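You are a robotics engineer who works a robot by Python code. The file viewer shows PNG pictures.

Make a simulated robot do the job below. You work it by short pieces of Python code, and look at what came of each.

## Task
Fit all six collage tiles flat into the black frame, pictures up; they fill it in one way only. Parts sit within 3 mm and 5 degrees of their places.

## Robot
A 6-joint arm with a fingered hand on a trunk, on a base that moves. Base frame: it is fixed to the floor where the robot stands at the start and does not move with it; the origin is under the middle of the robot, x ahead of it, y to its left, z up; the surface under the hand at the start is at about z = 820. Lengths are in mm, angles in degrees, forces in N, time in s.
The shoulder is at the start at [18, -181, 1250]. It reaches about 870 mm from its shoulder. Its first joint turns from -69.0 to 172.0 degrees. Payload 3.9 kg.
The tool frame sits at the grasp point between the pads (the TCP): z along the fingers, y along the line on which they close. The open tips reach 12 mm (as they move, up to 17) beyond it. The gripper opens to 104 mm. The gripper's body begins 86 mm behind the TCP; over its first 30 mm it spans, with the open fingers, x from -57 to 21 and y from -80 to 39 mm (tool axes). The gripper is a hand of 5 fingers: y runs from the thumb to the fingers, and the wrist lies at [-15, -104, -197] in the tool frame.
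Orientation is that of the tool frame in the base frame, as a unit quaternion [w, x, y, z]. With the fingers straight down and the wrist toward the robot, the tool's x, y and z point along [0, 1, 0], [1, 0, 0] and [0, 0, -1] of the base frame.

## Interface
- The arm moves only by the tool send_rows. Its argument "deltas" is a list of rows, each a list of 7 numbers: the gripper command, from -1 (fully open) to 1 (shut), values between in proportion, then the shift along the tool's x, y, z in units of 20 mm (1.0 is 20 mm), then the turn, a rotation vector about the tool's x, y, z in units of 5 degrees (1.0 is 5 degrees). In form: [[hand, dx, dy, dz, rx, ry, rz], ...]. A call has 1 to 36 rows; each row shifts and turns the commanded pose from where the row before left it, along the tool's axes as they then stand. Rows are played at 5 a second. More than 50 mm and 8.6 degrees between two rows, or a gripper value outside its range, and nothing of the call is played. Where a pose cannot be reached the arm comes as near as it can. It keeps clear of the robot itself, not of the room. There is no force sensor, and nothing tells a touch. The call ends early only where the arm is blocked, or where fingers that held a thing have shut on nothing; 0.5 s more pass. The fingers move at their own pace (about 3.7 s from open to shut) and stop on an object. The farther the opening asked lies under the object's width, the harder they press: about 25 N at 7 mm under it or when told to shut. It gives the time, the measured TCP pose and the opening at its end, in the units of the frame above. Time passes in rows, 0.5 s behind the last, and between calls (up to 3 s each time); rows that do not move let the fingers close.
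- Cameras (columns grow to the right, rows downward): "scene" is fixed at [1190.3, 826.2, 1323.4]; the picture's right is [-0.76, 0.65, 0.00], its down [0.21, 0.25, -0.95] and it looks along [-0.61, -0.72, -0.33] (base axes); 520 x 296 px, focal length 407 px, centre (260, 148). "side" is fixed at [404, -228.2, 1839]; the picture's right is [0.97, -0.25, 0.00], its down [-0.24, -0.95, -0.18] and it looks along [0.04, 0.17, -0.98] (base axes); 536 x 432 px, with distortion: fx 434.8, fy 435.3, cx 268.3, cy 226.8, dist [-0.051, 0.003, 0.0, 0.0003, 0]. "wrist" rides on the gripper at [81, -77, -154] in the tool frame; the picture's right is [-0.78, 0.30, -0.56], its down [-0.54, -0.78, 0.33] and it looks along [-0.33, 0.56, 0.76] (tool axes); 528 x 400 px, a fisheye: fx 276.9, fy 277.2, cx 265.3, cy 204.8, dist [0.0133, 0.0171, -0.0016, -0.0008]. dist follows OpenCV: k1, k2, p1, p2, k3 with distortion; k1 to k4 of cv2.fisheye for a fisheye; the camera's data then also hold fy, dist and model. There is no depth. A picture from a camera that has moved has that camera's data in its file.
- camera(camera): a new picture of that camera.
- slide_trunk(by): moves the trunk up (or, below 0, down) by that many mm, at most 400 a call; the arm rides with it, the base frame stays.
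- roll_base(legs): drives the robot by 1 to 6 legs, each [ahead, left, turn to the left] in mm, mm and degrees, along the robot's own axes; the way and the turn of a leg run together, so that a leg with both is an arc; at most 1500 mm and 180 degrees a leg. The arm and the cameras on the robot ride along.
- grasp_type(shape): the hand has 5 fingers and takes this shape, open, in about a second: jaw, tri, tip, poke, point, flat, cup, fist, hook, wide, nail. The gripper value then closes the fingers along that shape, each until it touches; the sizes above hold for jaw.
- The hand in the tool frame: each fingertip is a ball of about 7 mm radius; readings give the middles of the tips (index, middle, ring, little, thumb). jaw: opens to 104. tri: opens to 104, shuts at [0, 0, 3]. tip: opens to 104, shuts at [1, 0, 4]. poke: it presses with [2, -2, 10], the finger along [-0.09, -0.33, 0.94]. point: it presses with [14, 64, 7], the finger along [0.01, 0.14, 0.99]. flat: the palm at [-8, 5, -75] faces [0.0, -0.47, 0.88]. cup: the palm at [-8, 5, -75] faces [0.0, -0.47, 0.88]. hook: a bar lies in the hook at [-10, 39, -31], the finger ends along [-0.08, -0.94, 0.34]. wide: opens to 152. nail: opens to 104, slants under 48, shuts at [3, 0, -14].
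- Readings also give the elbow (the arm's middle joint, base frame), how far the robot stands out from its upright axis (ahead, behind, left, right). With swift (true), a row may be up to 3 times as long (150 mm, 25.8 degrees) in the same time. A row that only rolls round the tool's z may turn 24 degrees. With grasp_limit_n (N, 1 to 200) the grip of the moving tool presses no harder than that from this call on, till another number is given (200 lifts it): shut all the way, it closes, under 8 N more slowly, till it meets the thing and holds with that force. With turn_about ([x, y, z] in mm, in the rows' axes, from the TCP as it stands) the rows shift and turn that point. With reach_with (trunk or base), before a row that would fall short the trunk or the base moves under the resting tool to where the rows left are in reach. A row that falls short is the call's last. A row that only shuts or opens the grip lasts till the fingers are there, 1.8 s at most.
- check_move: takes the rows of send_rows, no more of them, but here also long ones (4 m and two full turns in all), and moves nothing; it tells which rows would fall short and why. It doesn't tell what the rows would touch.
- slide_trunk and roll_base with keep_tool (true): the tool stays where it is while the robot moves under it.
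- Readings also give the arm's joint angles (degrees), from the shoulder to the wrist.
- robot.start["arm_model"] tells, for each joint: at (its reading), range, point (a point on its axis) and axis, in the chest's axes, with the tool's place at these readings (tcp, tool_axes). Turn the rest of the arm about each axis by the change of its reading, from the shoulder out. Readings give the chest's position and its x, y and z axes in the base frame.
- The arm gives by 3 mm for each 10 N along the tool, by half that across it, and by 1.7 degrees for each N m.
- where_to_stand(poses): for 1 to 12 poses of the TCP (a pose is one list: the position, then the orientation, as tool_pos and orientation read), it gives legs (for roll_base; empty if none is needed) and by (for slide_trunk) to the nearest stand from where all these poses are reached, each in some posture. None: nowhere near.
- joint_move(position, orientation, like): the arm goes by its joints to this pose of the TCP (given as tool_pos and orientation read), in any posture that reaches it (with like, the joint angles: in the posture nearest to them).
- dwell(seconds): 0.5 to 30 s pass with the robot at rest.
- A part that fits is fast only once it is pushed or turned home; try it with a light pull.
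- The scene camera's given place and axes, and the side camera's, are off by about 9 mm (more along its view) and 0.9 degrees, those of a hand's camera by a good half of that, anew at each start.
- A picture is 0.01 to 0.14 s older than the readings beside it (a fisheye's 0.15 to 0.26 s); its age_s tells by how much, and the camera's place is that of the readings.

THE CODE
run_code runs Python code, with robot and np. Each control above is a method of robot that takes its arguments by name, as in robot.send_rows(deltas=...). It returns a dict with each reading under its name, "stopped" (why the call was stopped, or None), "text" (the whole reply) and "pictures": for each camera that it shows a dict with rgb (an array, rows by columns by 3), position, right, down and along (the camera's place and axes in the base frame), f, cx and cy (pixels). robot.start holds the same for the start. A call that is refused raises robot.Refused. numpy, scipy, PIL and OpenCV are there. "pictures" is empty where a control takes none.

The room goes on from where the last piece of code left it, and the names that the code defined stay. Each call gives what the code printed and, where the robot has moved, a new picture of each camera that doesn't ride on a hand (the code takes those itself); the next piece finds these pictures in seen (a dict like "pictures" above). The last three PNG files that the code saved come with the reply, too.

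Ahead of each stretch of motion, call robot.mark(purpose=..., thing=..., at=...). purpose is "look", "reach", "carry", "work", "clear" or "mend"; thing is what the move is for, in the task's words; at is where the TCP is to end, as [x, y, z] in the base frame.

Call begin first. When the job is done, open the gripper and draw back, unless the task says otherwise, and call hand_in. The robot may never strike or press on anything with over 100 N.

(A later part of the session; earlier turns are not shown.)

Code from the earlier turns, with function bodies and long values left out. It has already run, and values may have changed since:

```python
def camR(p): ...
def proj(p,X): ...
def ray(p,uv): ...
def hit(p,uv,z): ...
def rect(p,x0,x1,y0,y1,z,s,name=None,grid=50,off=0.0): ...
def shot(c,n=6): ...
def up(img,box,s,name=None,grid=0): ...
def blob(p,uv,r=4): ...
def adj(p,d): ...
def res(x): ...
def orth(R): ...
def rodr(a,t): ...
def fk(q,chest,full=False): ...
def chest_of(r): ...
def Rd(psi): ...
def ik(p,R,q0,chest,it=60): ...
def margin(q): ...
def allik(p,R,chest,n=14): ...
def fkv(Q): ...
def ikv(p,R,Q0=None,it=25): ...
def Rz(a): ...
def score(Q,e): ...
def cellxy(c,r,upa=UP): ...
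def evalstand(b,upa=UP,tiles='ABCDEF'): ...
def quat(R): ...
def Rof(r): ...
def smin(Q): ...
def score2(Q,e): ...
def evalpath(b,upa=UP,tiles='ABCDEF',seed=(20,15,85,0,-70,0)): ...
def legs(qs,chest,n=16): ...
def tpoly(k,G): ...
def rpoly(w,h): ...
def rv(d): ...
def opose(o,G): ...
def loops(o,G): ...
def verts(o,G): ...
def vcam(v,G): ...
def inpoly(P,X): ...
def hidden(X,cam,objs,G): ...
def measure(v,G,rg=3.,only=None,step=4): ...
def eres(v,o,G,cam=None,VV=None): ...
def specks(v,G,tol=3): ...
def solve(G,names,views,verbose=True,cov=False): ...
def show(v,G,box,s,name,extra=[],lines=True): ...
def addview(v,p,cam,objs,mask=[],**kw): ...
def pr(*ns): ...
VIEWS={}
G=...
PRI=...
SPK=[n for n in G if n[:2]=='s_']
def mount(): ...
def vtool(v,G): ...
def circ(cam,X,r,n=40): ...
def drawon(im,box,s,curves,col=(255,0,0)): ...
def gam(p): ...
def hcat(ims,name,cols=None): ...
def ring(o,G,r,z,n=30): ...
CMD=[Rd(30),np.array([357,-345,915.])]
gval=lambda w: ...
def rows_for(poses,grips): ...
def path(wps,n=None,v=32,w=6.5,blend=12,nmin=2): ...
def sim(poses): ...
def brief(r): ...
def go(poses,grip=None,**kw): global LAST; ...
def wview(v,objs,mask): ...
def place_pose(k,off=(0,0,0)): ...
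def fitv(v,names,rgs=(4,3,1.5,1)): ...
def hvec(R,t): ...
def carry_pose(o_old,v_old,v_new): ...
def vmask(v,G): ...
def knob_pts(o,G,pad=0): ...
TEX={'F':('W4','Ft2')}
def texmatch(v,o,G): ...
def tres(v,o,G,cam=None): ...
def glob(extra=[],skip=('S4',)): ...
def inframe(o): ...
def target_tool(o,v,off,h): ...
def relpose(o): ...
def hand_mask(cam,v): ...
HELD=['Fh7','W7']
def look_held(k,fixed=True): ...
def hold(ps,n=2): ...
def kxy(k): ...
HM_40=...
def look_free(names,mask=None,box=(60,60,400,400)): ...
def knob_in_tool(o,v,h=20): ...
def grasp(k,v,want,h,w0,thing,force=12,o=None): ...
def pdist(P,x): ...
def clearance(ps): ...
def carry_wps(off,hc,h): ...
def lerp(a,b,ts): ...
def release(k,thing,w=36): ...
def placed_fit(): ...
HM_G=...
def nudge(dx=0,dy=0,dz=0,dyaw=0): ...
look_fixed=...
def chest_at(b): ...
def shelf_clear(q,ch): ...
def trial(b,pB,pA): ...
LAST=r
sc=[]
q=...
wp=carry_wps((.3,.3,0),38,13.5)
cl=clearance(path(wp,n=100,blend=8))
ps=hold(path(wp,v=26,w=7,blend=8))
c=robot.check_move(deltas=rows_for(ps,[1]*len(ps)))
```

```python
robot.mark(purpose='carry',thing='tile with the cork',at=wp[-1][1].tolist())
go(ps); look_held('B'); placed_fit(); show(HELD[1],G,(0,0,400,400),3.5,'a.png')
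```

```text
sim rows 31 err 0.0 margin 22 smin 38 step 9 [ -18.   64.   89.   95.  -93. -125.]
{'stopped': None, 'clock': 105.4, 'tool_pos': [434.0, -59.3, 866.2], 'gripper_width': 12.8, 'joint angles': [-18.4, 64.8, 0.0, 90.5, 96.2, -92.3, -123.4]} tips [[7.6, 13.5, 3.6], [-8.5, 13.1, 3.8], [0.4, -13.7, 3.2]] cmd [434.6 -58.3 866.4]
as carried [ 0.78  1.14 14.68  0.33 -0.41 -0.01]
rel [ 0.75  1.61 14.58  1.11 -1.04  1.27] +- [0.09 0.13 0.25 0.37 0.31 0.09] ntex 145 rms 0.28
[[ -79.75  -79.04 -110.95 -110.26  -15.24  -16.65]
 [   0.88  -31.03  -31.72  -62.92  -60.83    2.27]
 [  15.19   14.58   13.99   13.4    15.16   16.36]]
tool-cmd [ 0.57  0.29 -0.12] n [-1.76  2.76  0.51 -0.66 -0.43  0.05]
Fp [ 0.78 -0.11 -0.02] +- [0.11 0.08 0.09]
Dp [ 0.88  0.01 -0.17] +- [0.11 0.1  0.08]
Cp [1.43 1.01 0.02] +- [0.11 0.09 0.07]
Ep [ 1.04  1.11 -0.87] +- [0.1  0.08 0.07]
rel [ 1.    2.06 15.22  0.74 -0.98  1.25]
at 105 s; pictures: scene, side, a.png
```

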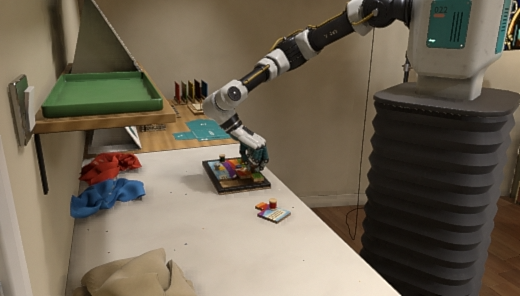

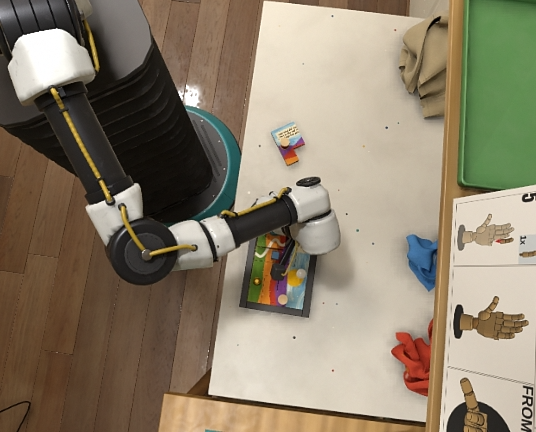

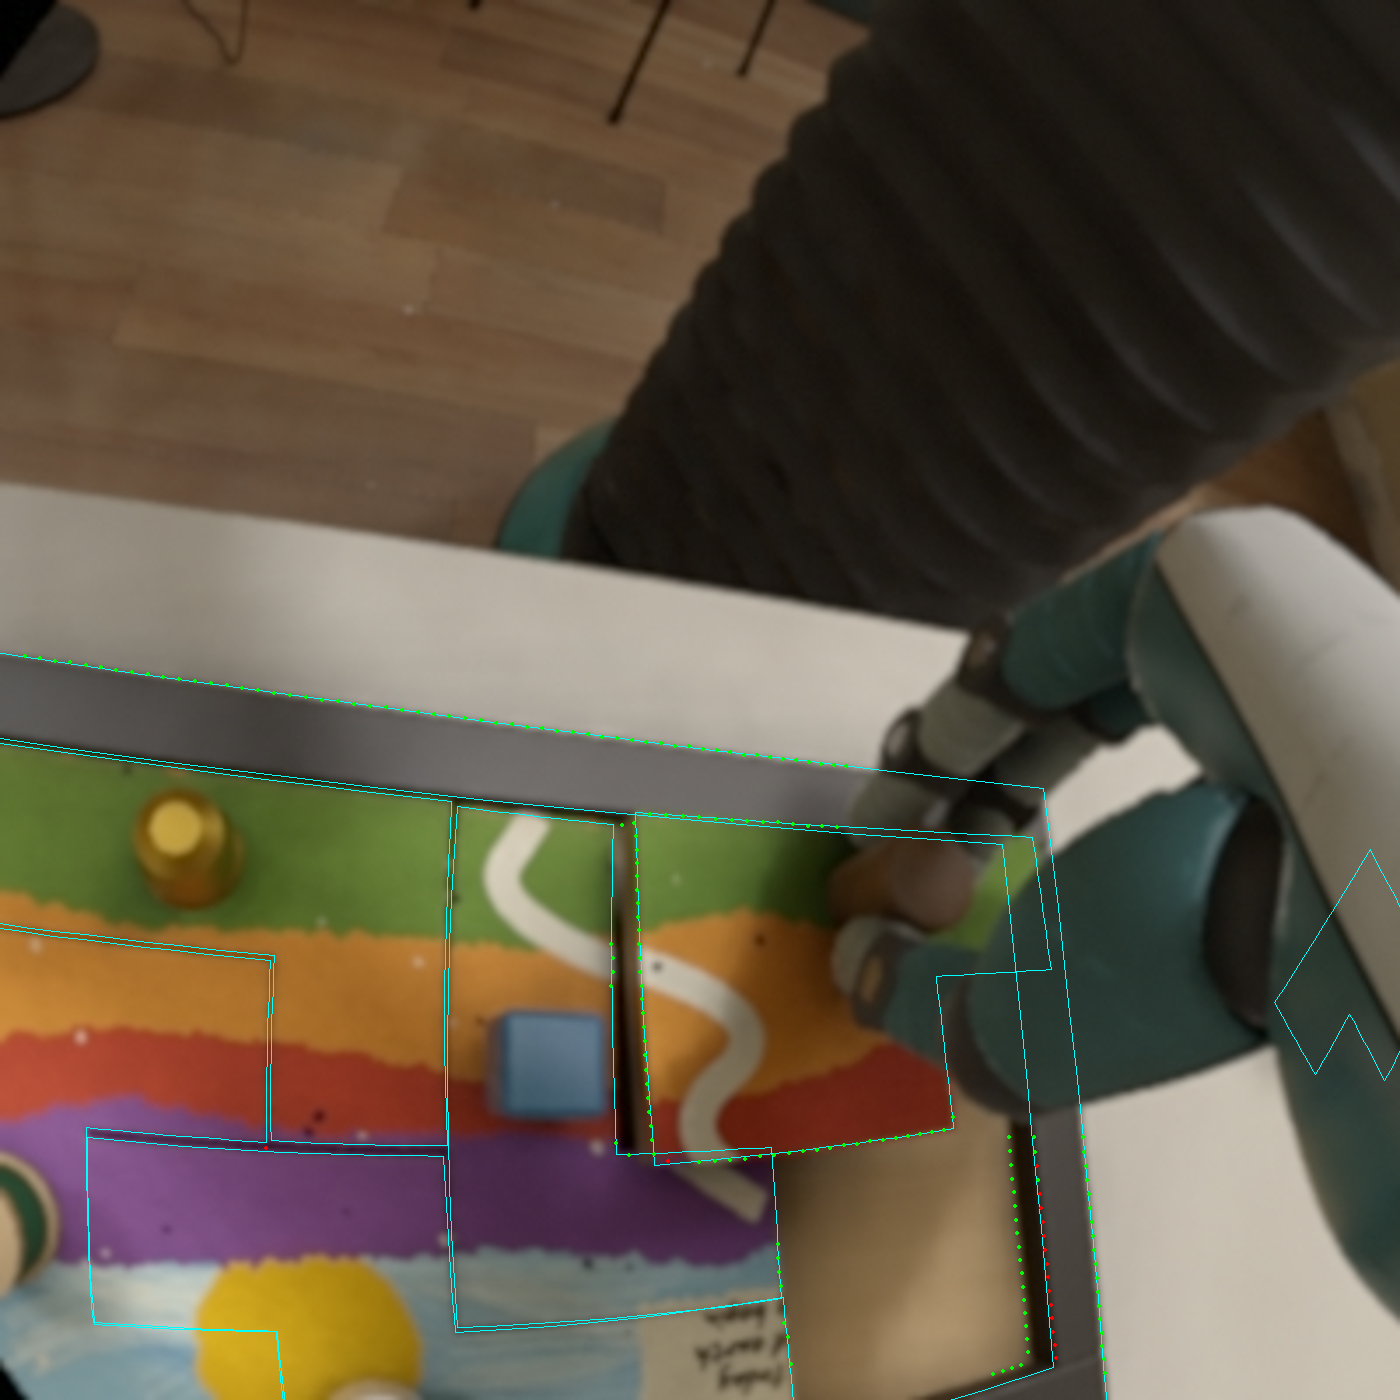

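```python
PRI['Cp']=(np.array([1.17,.52,-.04]),np.array([.06,.05,.05])); PRI['Dp']=(np.array([.58,-.46,-.04]),np.array([.08,.06,.08]))
placed_fit(); print(G['n'+HELD[1]])
b=target_tool(*HELD,(.15,.6,0),10.6)
robot.mark(purpose='carry',thing='tile with the cork',at=b[1].tolist())
go(hold(path([b],n=3))); look_held('B'); placed_fit(); print(inframe(HELD[0]).T); print(inframe('Ep').T)
```

```text
Fp [ 0.54 -0.42  0.  ] +- [0.08 0.06 0.09]
Dp [ 0.56 -0.39 -0.18] +- [0.06 0.05 0.05]
Cp [ 1.26  0.6  -0.03] +- [0.05 0.04 0.04]
Ep [ 0.89  0.72 -0.91] +- [0.07 0.05 0.06]
rel [ 0.76  1.73 14.7   0.98 -0.99  1.23]
[-1.41  2.39  0.49 -0.56 -0.33  0.02]
sim rows 5 err 0.0 margin 21 smin 46 step 1 [ -16.   63.   88.   96.  -94. -125.]
{'stopped': None, 'clock': 106.5, 'tool_pos': [434.9, -57.9, 862.7], 'gripper_width': 12.8, 'joint angles': [-16.6, 63.0, 0.0, 88.3, 95.7, -93.9, -124.1]} tips [[7.6, 13.5, 3.6], [-8.5, 13.1, 3.8], [0.4, -13.7, 3.2]] cmd [434.  -57.9 862.2]
as carried [ 0.04  1.91  9.42  0.17 -0.17  0.25]
rel [ 0.01  1.92  9.26  0.14 -0.22  0.14] +- [0.11 0.14 0.29 0.4  0.36 0.1 ] ntex 141 rms 0.28
[[ -79.55  -79.48 -111.4  -111.32  -16.27  -16.43]
 [   1.52  -30.4   -30.48  -61.68  -61.45    1.68]
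 [   9.31    9.23    9.11    9.04    9.4     9.55]]
tool-cmd [ 1.95 -0.13 -1.13] n [-1.6   1.68  0.11 -0.4  -0.4   0.08]
Fp [ 0.56 -0.36  0.09] +- [0.09 0.07 0.1 ]
Dp [ 0.55 -0.4  -0.14] +- [0.06 0.05 0.06]
Cp [ 1.24  0.58 -0.04] +- [0.05 0.04 0.04]
Ep [ 0.9   0.72 -0.89] +- [0.07 0.05 0.06]
rel [ 0.02  1.9   9.22  0.2  -0.22  0.14]
[[ -79.54  -79.46 -111.38 -111.31  -16.26  -16.41]
 [   1.5   -30.42  -30.5   -61.7   -61.47    1.65]
 [   9.32    9.21    9.09    8.98    9.35    9.57]]
[[-45.87 -46.36 -14.44 -15.44  15.76  17.25]
 [ 33.02   1.82   1.32 -62.52 -63.    32.04]
 [ -0.    -0.    -0.    -0.    -0.    -0.  ]]
at 107 s; pictures: scene, side, a.png
```

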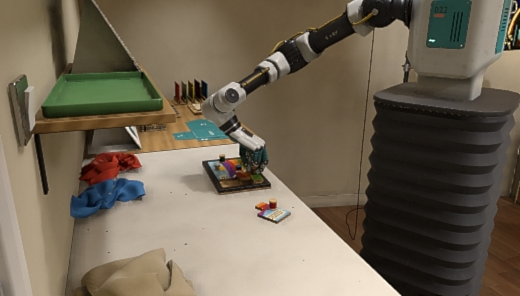

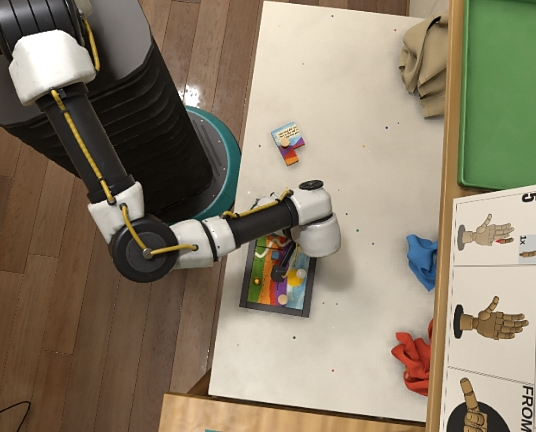

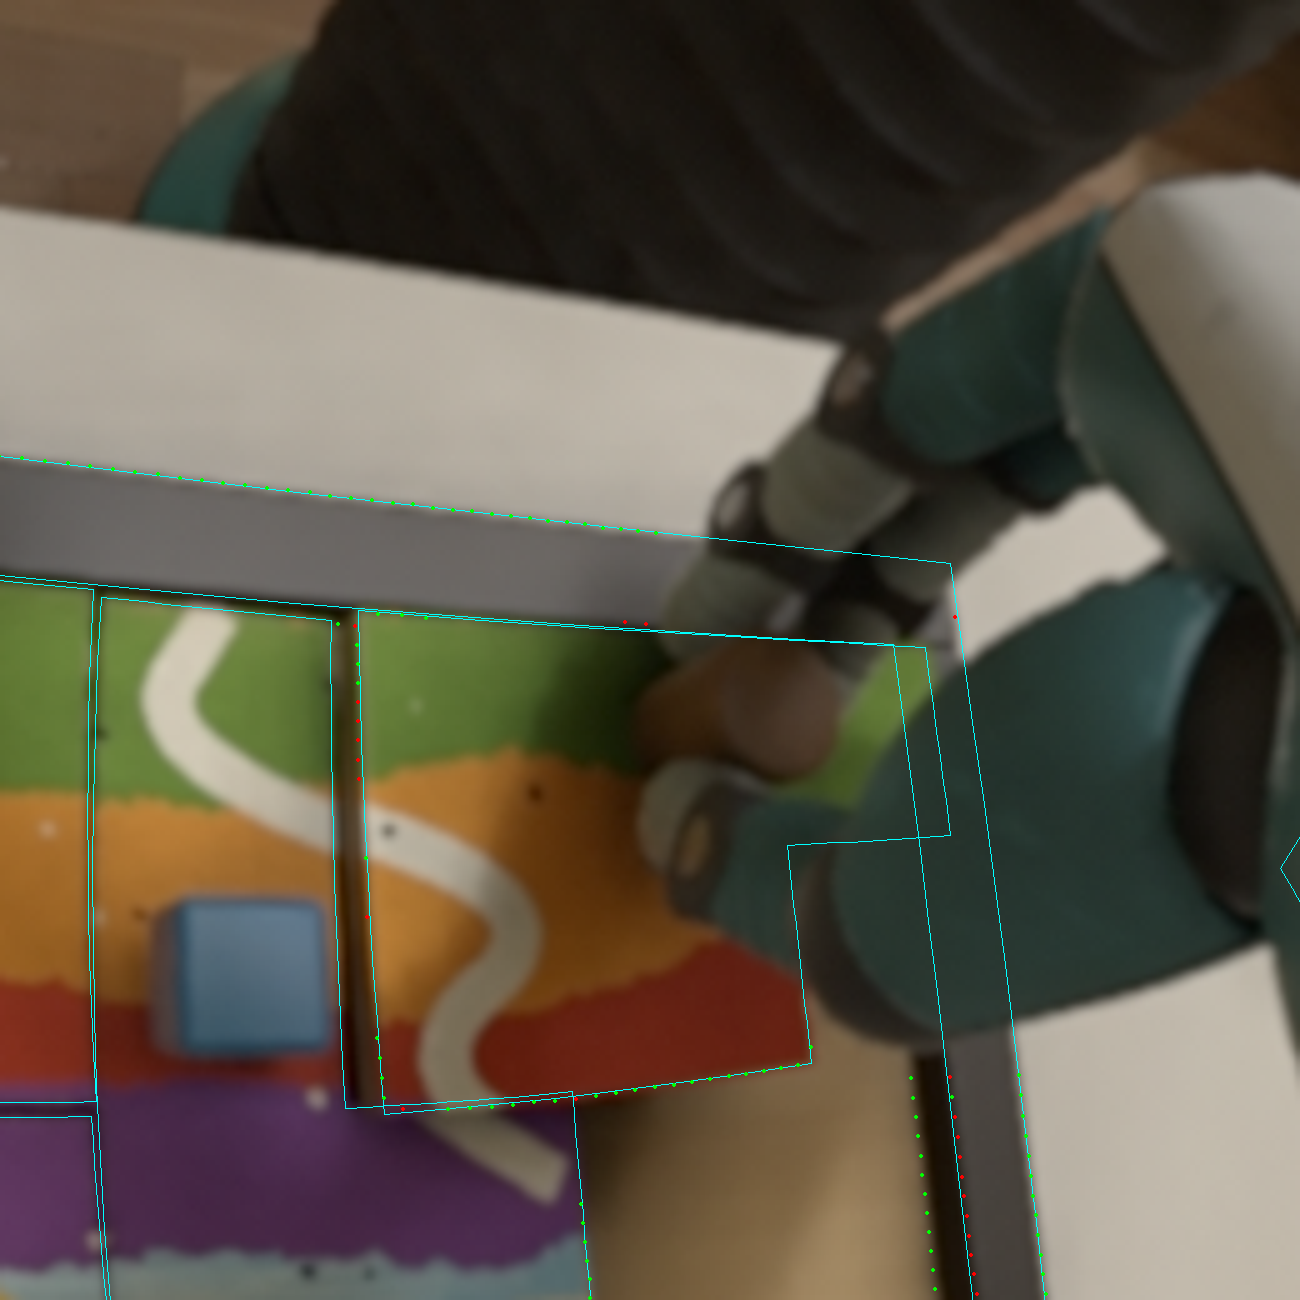

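```python
a=nudge(.1,-1.25,0,-.1); b=nudge(.1,-1.25,-3.5,-.1)
robot.mark(purpose='carry',thing='tile with the cork',at=b[1].tolist())
go(hold([a]+lerp(a,b,(.05,.5,1)))); look_held('B'); placed_fit()
```

```text
sim rows 6 err 0.0 margin 21 smin 47 step 1 [ -16.   62.   87.   95.  -94. -125.]
{'stopped': None, 'clock': 107.8, 'tool_pos': [433.8, -57.4, 859.1], 'gripper_width': 12.8, 'joint angles': [-16.8, 62.5, 0.0, 88.3, 95.3, -93.7, -124.2]} tips [[7.6, 13.5, 3.6], [-8.5, 13.1, 3.8], [0.4, -13.7, 3.2]] cmd [432.8 -57.5 858.7]
as carried [-0.71 -0.26  6.1   0.44 -0.22  0.16]
rel [-0.71 -0.27  6.1   0.29 -0.36  0.14] +- [0.1  0.14 0.26 0.39 0.34 0.09] ntex 144 rms 0.28
[[ -80.27  -80.2  -112.12 -112.04  -17.    -17.15]
 [  -0.66  -32.58  -32.66  -63.86  -63.64   -0.51]
 [   6.24    6.08    5.88    5.72    6.31    6.63]]
tool-cmd [ 1.31  1.03 -0.74] n [-3.07  2.08  1.51 -0.65 -0.59  0.03]
Fp [ 0.53 -0.36  0.17] +- [0.09 0.07 0.1 ]
Dp [ 0.52 -0.41 -0.13] +- [0.06 0.05 0.06]
Cp [ 1.28  0.58 -0.03] +- [0.05 0.04 0.04]
Ep [ 0.96  0.7  -0.94] +- [0.07 0.05 0.06]
rel [-0.78 -0.18  6.16  0.13 -0.31  0.1 ]
at 108 s; pictures: scene, side, a.png
```

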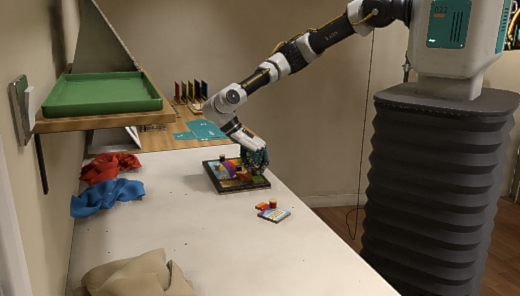

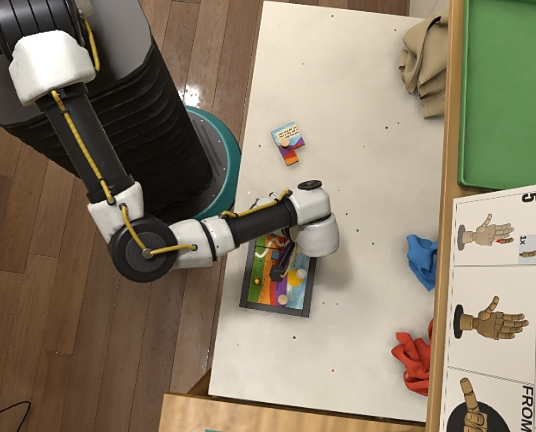

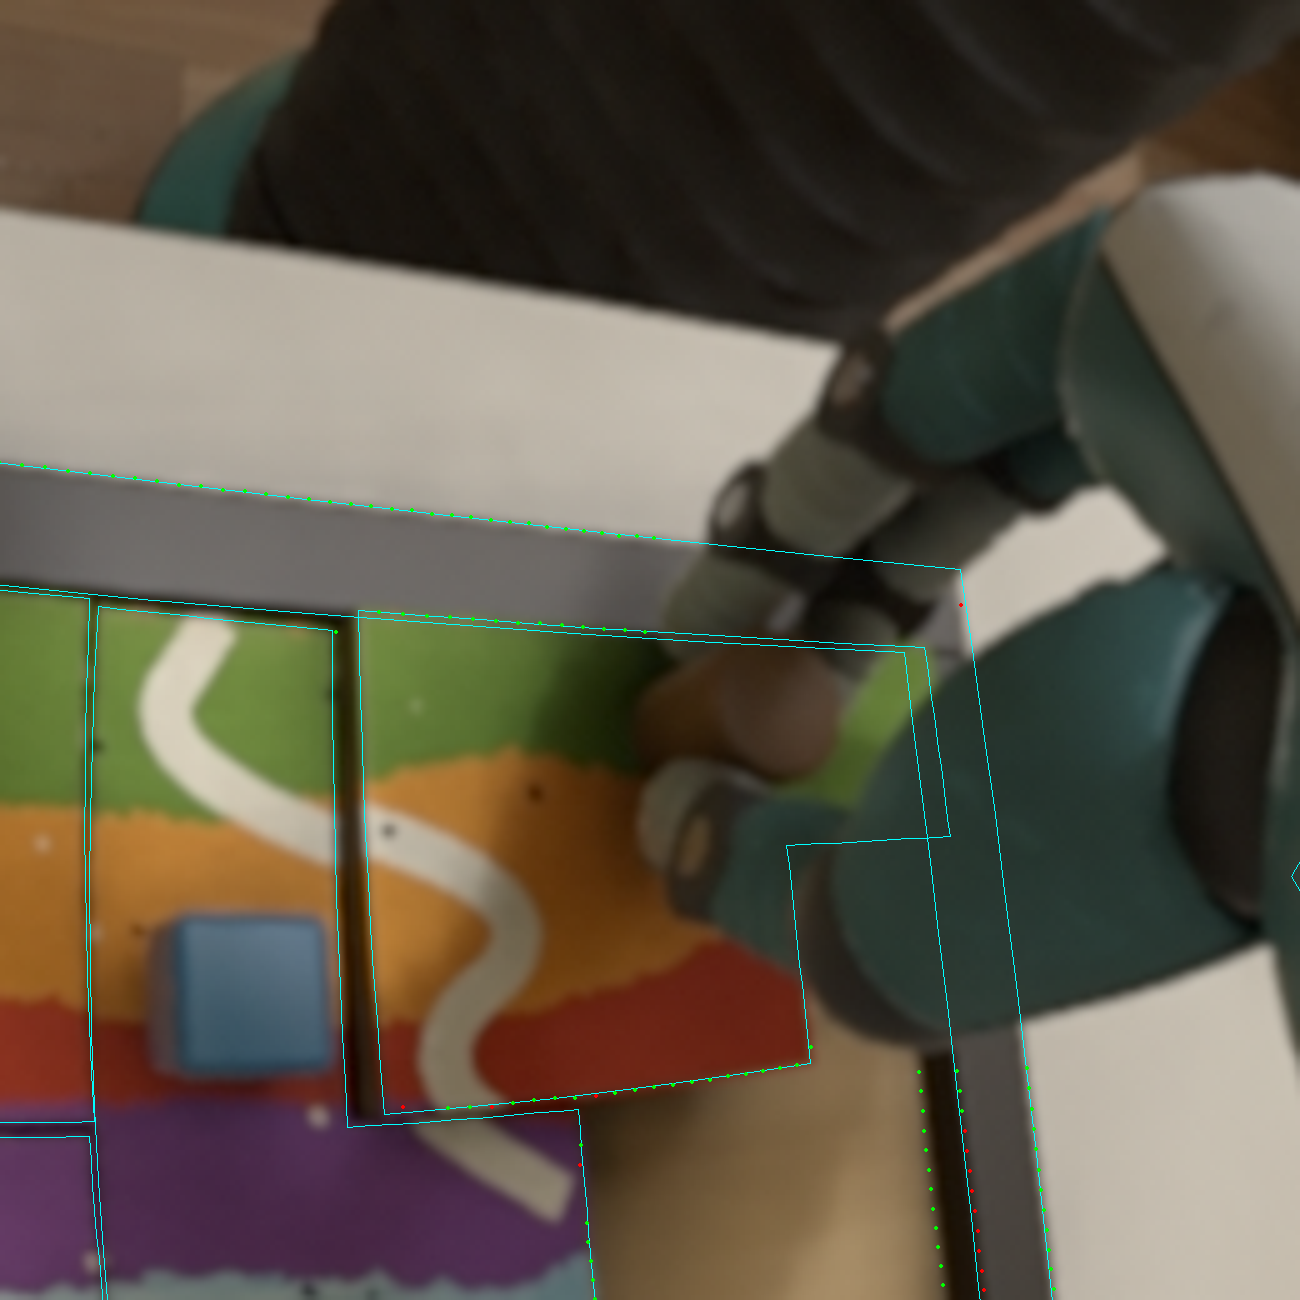

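```python
b=nudge(1.7,0,-5.9,0)
robot.mark(purpose='carry',thing='tile with the cork',at=b[1].tolist())
go(hold(path([b],n=4))); look_held('B'); placed_fit(); print(inframe(HELD[0]).T)
```

```text
sim rows 6 err 0.0 margin 20 smin 48 step 1 [ -16.   61.   86.   94.  -95. -126.]
{'stopped': None, 'clock': 109.1, 'tool_pos': [433.2, -59.9, 853.5], 'gripper_width': 12.8, 'joint angles': [-15.8, 61.1, 0.0, 86.9, 93.8, -94.5, -125.0]} tips [[7.6, 13.5, 3.6], [-8.5, 13.1, 3.8], [0.4, -13.7, 3.2]] cmd [432.1 -59.1 852.8]
as carried [ 1.08  0.89  0.45  0.12 -0.32  0.04]
rel [ 1.07  0.91  0.63  0.1  -0.14  0.03] +- [0.12 0.15 0.3  0.41 0.37 0.1 ] ntex 142 rms 0.28
[[ -78.4   -78.38 -110.31 -110.29  -15.24  -15.27]
 [   0.54  -31.38  -31.4   -62.61  -62.55    0.57]
 [   0.68    0.62    0.54    0.49    0.71    0.83]]
tool-cmd [ 2.41  0.45 -0.45] n [-2.06  1.77  1.14 -0.44 -0.37 -0.03]
Fp [ 0.64 -0.34  0.34] +- [0.09 0.07 0.1 ]
Dp [ 0.55 -0.39 -0.15] +- [0.06 0.05 0.06]
Cp [ 1.25  0.57 -0.04] +- [0.05 0.04 0.04]
Ep [ 1.23  0.84 -0.63] +- [0.07 0.05 0.06]
rel [ 1.16  0.9   0.59  0.19 -0.13  0.07]
[[ -78.34  -78.3  -110.23 -110.19  -15.14  -15.21]
 [   0.52  -31.4   -31.44  -62.64  -62.53    0.6 ]
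 [   0.71    0.6     0.53    0.43    0.65    0.86]]
at 109 s; pictures: scene, side, a.png
```

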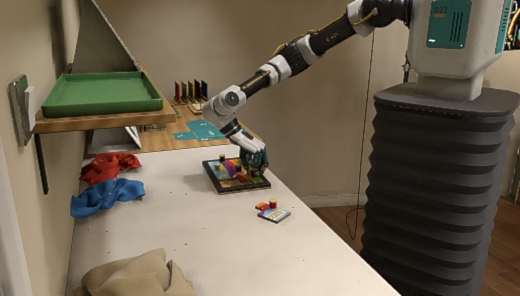

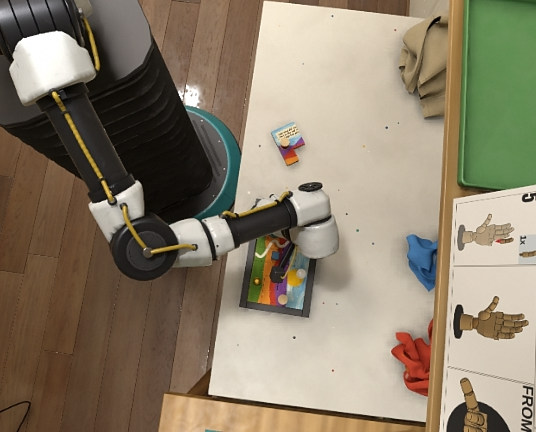

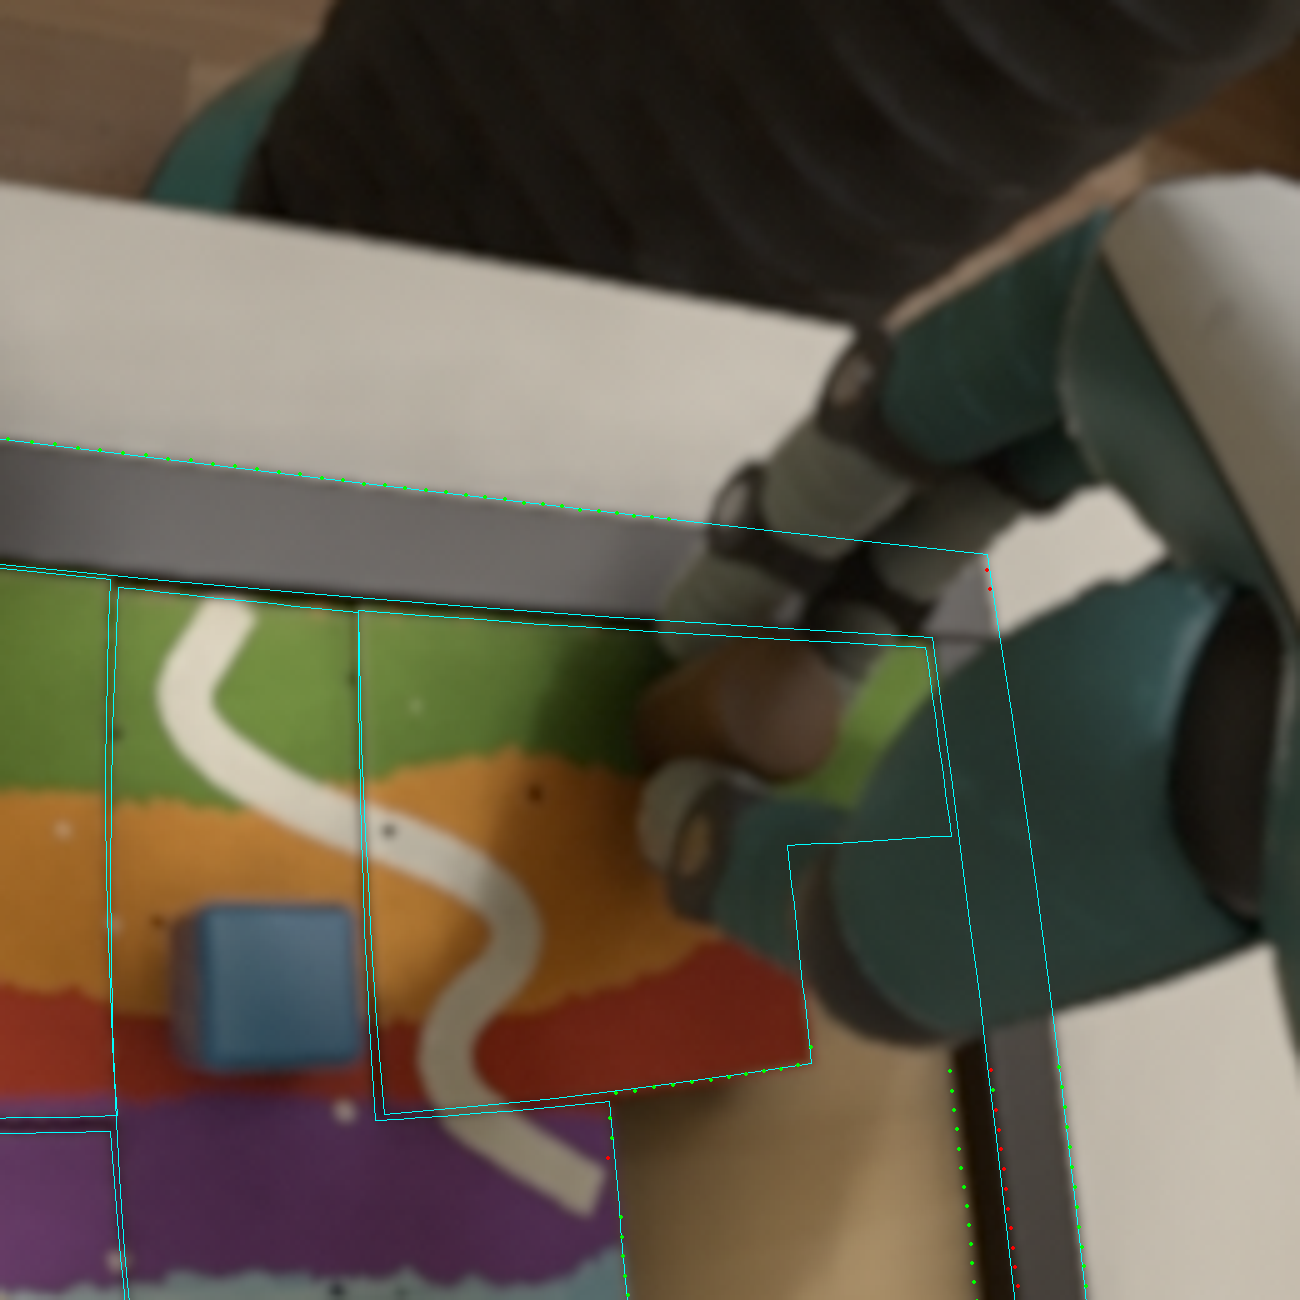

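```python
b=nudge(.15,-1.2,-.4,0)
robot.mark(purpose='work',thing='tile with the cork',at=b[1].tolist())
go(hold([b])); look_held('B'); placed_fit(); print(inframe(HELD[0]).T)
```

```text
sim rows 3 err 0.0 margin 21 smin 49 step 1 [ -16.   61.   86.   94.  -94. -126.]
{'stopped': None, 'clock': 109.8, 'tool_pos': [432.1, -59.4, 853.2], 'gripper_width': 10.8, 'joint angles': [-15.9, 61.1, 0.0, 86.8, 93.7, -94.5, -125.1]} tips [[7.4, 11.2, 4.2], [-9.2, 12.6, 3.8], [0.4, -13.7, 3.2]] cmd [431.  -58.7 852.4]
as carried [ 1.87  0.52 -0.06  0.08 -0.13  0.07]
rel [ 1.88  0.53  0.06 -0.09  0.12  0.04] +- [0.12 0.15 0.31 0.43 0.4  0.11] ntex 135 rms 0.3
[[ -77.6   -77.58 -109.5  -109.48  -14.43  -14.48]
 [   0.16  -31.76  -31.79  -62.99  -62.93    0.2 ]
 [   0.02    0.06    0.13    0.18   -0.02   -0.12]]
tool-cmd [ 2.91 -0.48 -0.73] n [-1.99  1.87  0.37 -0.43 -0.37  0.01]
Fp [ 0.59 -0.35  0.17] +- [0.09 0.07 0.1 ]
Dp [ 0.53 -0.39 -0.15] +- [0.06 0.05 0.06]
Cp [ 1.26  0.57 -0.04] +- [0.05 0.04 0.04]
Ep [ 1.55  0.89 -0.25] +- [0.07 0.05 0.06]
rel [ 1.9   0.54  0.02 -0.04  0.14  0.05]
[[ -77.59  -77.56 -109.48 -109.46  -14.41  -14.46]
 [   0.16  -31.76  -31.79  -62.99  -62.91    0.22]
 [   0.02    0.05    0.13    0.15   -0.08   -0.13]]
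at 110 s; pictures: scene, side, a.png
```

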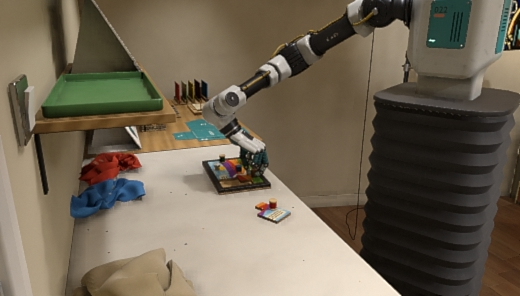

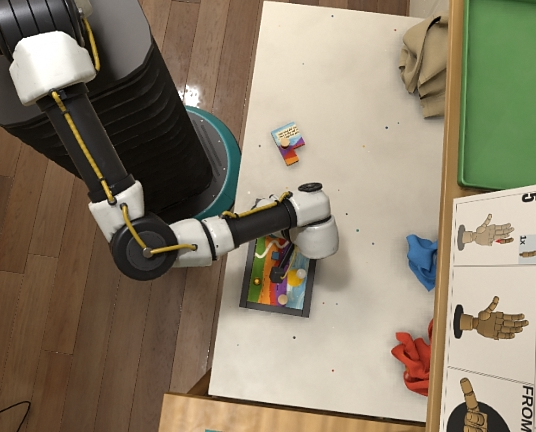

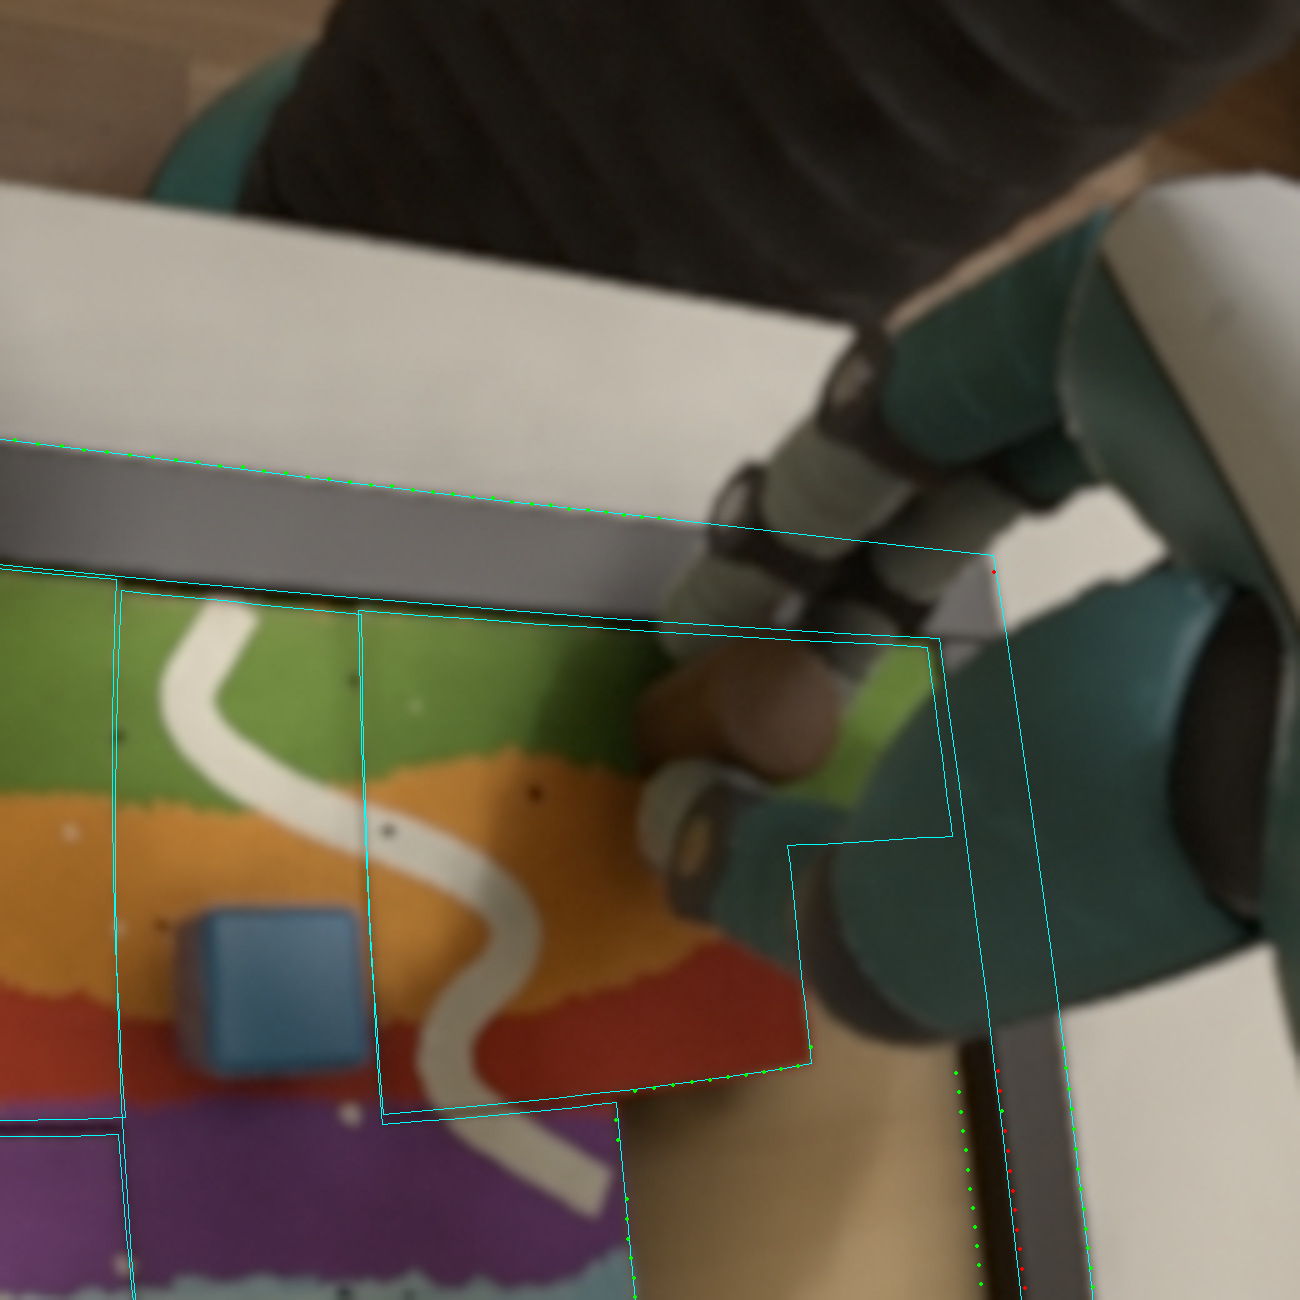

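```python
b=nudge(-.6,-1.15,0,0)
robot.mark(purpose='work',thing='tile with the cork',at=b[1].tolist())
go(hold([b])); look_held('B'); placed_fit(); print(inframe(HELD[0]).T)
ch=chest_of(LAST); save=[CMD[0].copy(),CMD[1].copy()]; A_=np.array([*kxy('A'),846]); PA=place_pose('A')[1]+[0,0,24]; u=np.array([0,0,34])
for pA in (40,50,60,70,80,90):
    print(pA,end=' '); sim(path([(CMD[0],CMD[1]+u),(Rd(pA),A_+u),(Rd(pA),A_),(Rd(pA),A_+u),(Rd(pA-122),PA+u),(Rd(pA-122),PA),(Rd(pA-122),PA+2*u)],v=15))
```

```text
sim rows 3 err 0.0 margin 21 smin 49 step 0 [ -16.   61.   87.   94.  -94. -126.]
{'stopped': None, 'clock': 110.5, 'tool_pos': [431.5, -58.2, 852.5], 'gripper_width': 10.7, 'joint angles': [-16.6, 61.5, 0.0, 87.5, 94.1, -93.9, -124.8]} tips [[7.7, 12.8, 3.9], [-9.2, 12.6, 3.8], [-0.1, -15.1, 2.9]] cmd [430.2 -57.7 852.4]
as carried [ 0.87 -1.61  0.17  0.12  0.03  0.1 ]
rel [ 0.97 -0.97 -0.25  0.07  0.72 -0.03] +- [0.12 0.14 0.3  0.4  0.37 0.11] ntex 137 rms 0.29
[[ -78.45  -78.47 -110.39 -110.4   -15.36  -15.33]
 [  -1.32  -33.24  -33.22  -64.43  -64.48   -1.35]
 [   0.     -0.04    0.36    0.32   -0.86   -0.79]]
tool-cmd [ 2.09  0.35 -0.62] n [-3.15  2.62  0.85 -0.63 -0.44  0.08]
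Fp [ 0.66 -0.39  0.15] +- [0.09 0.07 0.1 ]
Dp [ 0.54 -0.39 -0.14] +- [0.07 0.05 0.06]
Cp [ 1.25  0.57 -0.04] +- [0.05 0.04 0.04]
Ep [ 1.6   0.92 -0.22] +- [0.07 0.06 0.06]
rel [ 0.96 -0.92 -0.18  0.02  0.77 -0.05]
[[ -78.44  -78.47 -110.39 -110.42  -15.38  -15.32]
 [  -1.27  -33.19  -33.16  -64.37  -64.45   -1.33]
 [   0.05    0.04    0.47    0.45   -0.82   -0.8 ]]
40 sim rows 50 err 0.0 margin 13 smin 30 step 13 [ -20.   42.  117.    3. -102.  106.]
50 sim rows 50 err 0.0 margin 21 smin 36 step 10 [-27.  48. 119.   6. -94. 105.]
60 sim rows 50 err 0.0 margin 21 smin 25 step 11 [-35.  57. 121.   8. -84. 107.]
70 sim rows 50 err 8.2 margin 19 smin 4 step 12 [-47.  71. 122.   9. -71. 115.]
80 sim rows 50 err 25.7 margin 14 smin 1 step 15 [-51.  72. 122.   6. -63. 111.]
90 sim rows 50 err 64.9 margin 3 smin 0 step 30 [-50.  70. 122.   7. -53.  99.]
at 111 s; pictures: scene, side, a.png
```

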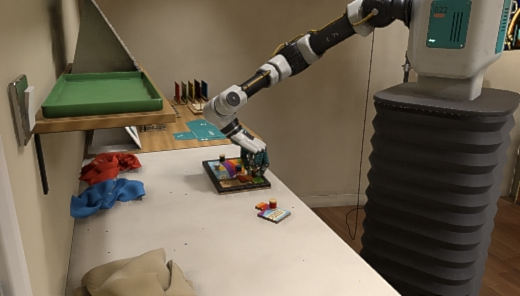

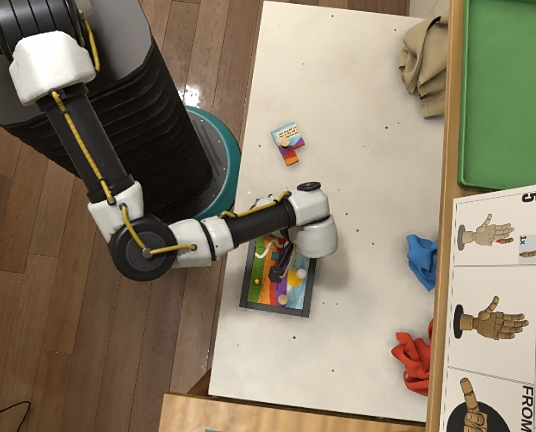

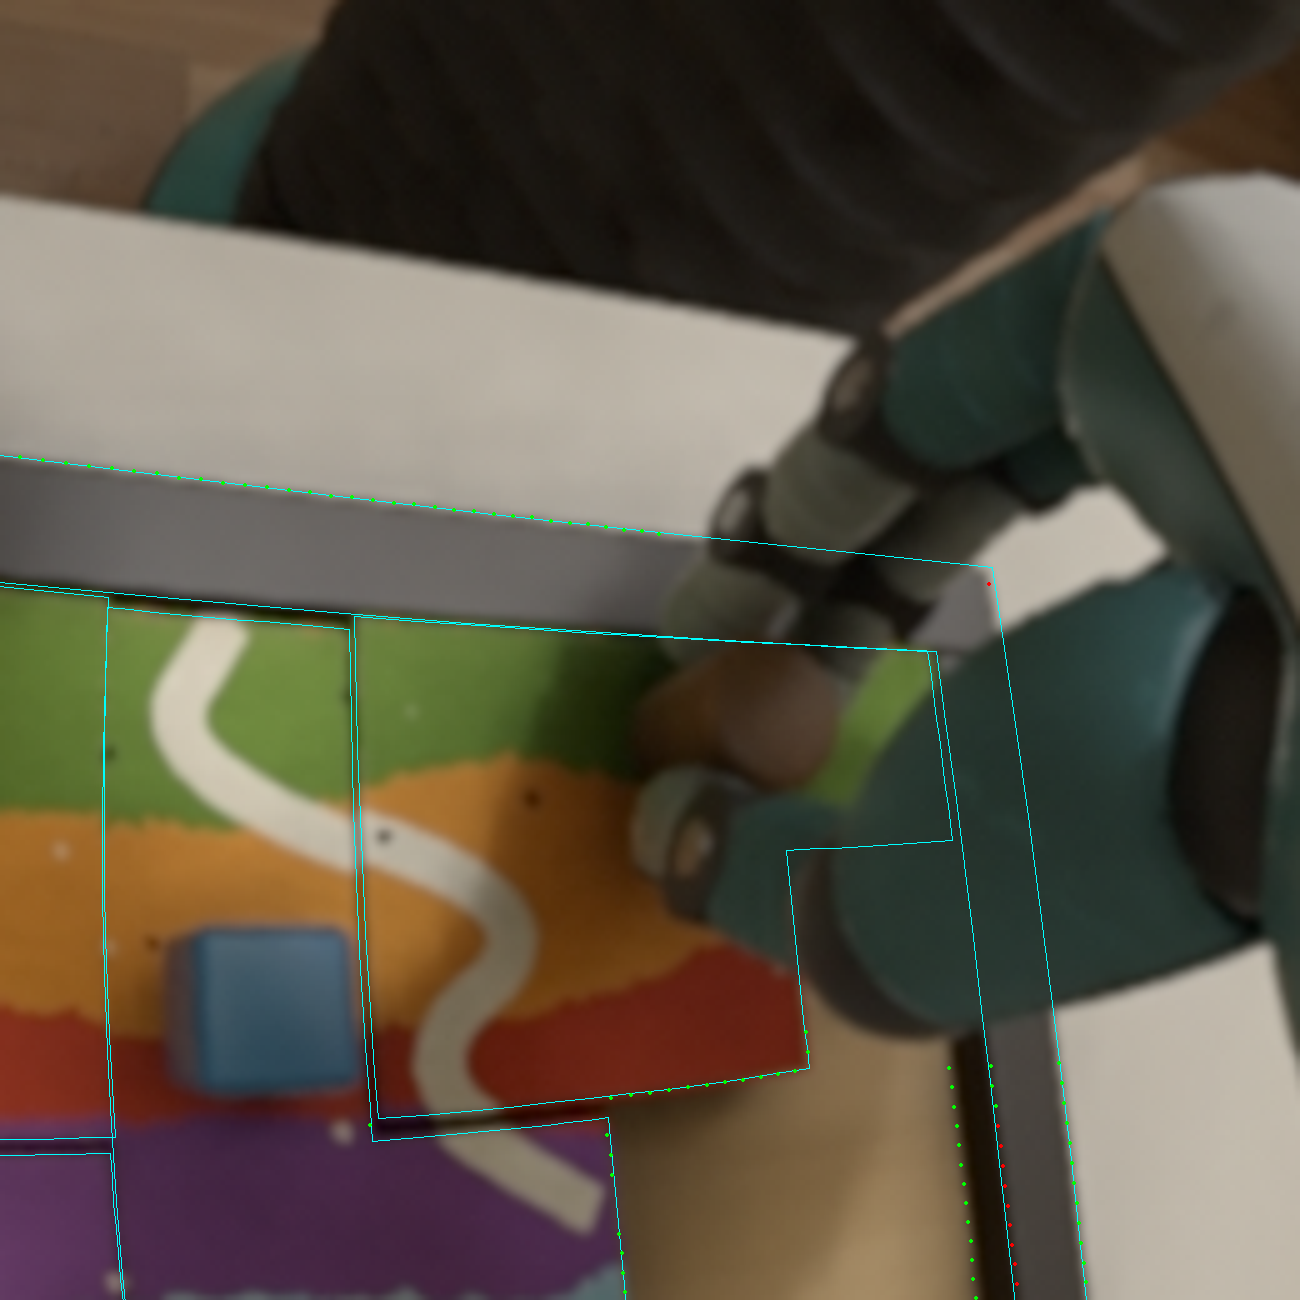

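```python
psi=52; tg=np.array([*kxy('A'),872.])-Rd(psi)@[0,2,0]
wp=[(CMD[0],CMD[1]+[0,0,34]),(Rd(psi),tg+[0,0,14]),(Rd(psi),tg)]
ps=hold(path(wp,v=28,blend=7)); c=robot.check_move(deltas=rows_for(ps,[1]*len(ps))); print(c['text'][:22])
if sim(ps) and c['text'].startswith('every row'):
    release('B','tile with the cork',36); PRI['Bp']=(G['Bp'].copy(),np.array([.5,.5,.5])); PRI['Ep']=(G['Ep'].copy(),np.array([.15,.15,.15]))
    robot.mark(purpose='reach',thing='text tile with the red spool',at=tg.tolist())
    r=go(ps,gval(40))
    v=look_free(['At'],box=(0,0,400,400)); print(knob_in_tool('At',v,20)); look_fixed(v)
```

```text
every row is in reach

sim rows 19 err 0.0 margin 22 smin 35 step 11 [-23.  45. 118.  57. -54. -27.]
sim rows 1 err 0.0 margin 21 smin 49 step 1 [ -16.   61.   87.   94.  -94. -126.]
{'stopped': None, 'clock': 112.0, 'tool_pos': [431.5, -58.1, 852.5], 'gripper_width': 37.1, 'joint angles': [-16.5, 61.4, 0.0, 87.5, 94.1, -93.9, -124.8]} tips [[9.0, 24.9, 4.1], [-8.3, 25.2, 4.7], [0.7, -25.2, 2.9]] cmd [430.2 -57.7 852.4]
sim rows 19 err 0.0 margin 22 smin 35 step 11 [-23.  45. 118.  57. -54. -27.]
{'stopped': None, 'clock': 116.0, 'tool_pos': [525.6, 127.5, 872.4], 'gripper_width': 40.0, 'joint angles': [-22.8, 45.3, 0.0, 118.1, 56.9, -54.1, -27.0]} tips [[8.4, 27.1, 3.8], [-8.9, 27.1, 4.4], [0.1, -28.2, 3.5]] cmd [526.2 126.9 872. ]
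before [array([527.42, 128.49,  11.13])]
nW41 [ 0.65 -0.32  0.28 -0.06 -0.01 -0.01] +- [0.64 0.81 0.69 0.22 0.19 0.25]
At [527.48 128.23  11.05] +- [0.24 0.33 0.29]
tool-cmd [ 0.54  0.08 -1.13] {'fr': 0, 'At': 86, 'Fp': 0, 'Dp': 0, 'Cp': 0, 'Ep': 0, 'Bp': 0}
[ 0.09  1.44 29.24]
Fp [ 0.51 -0.29  0.15] +- [0.21 0.17 0.24]
Dp [ 0.59 -0.47 -0.04] +- [0.08 0.06 0.08]
Cp [ 1.17  0.51 -0.03] +- [0.06 0.05 0.05]
Ep [ 1.56  0.92 -0.18] +- [0.14 0.12 0.14]
Bp [ 1.66 -0.35 -0.13] +- [0.22 0.18 0.3 ]
at 116 s; pictures: scene, side, a.png, b.png
```

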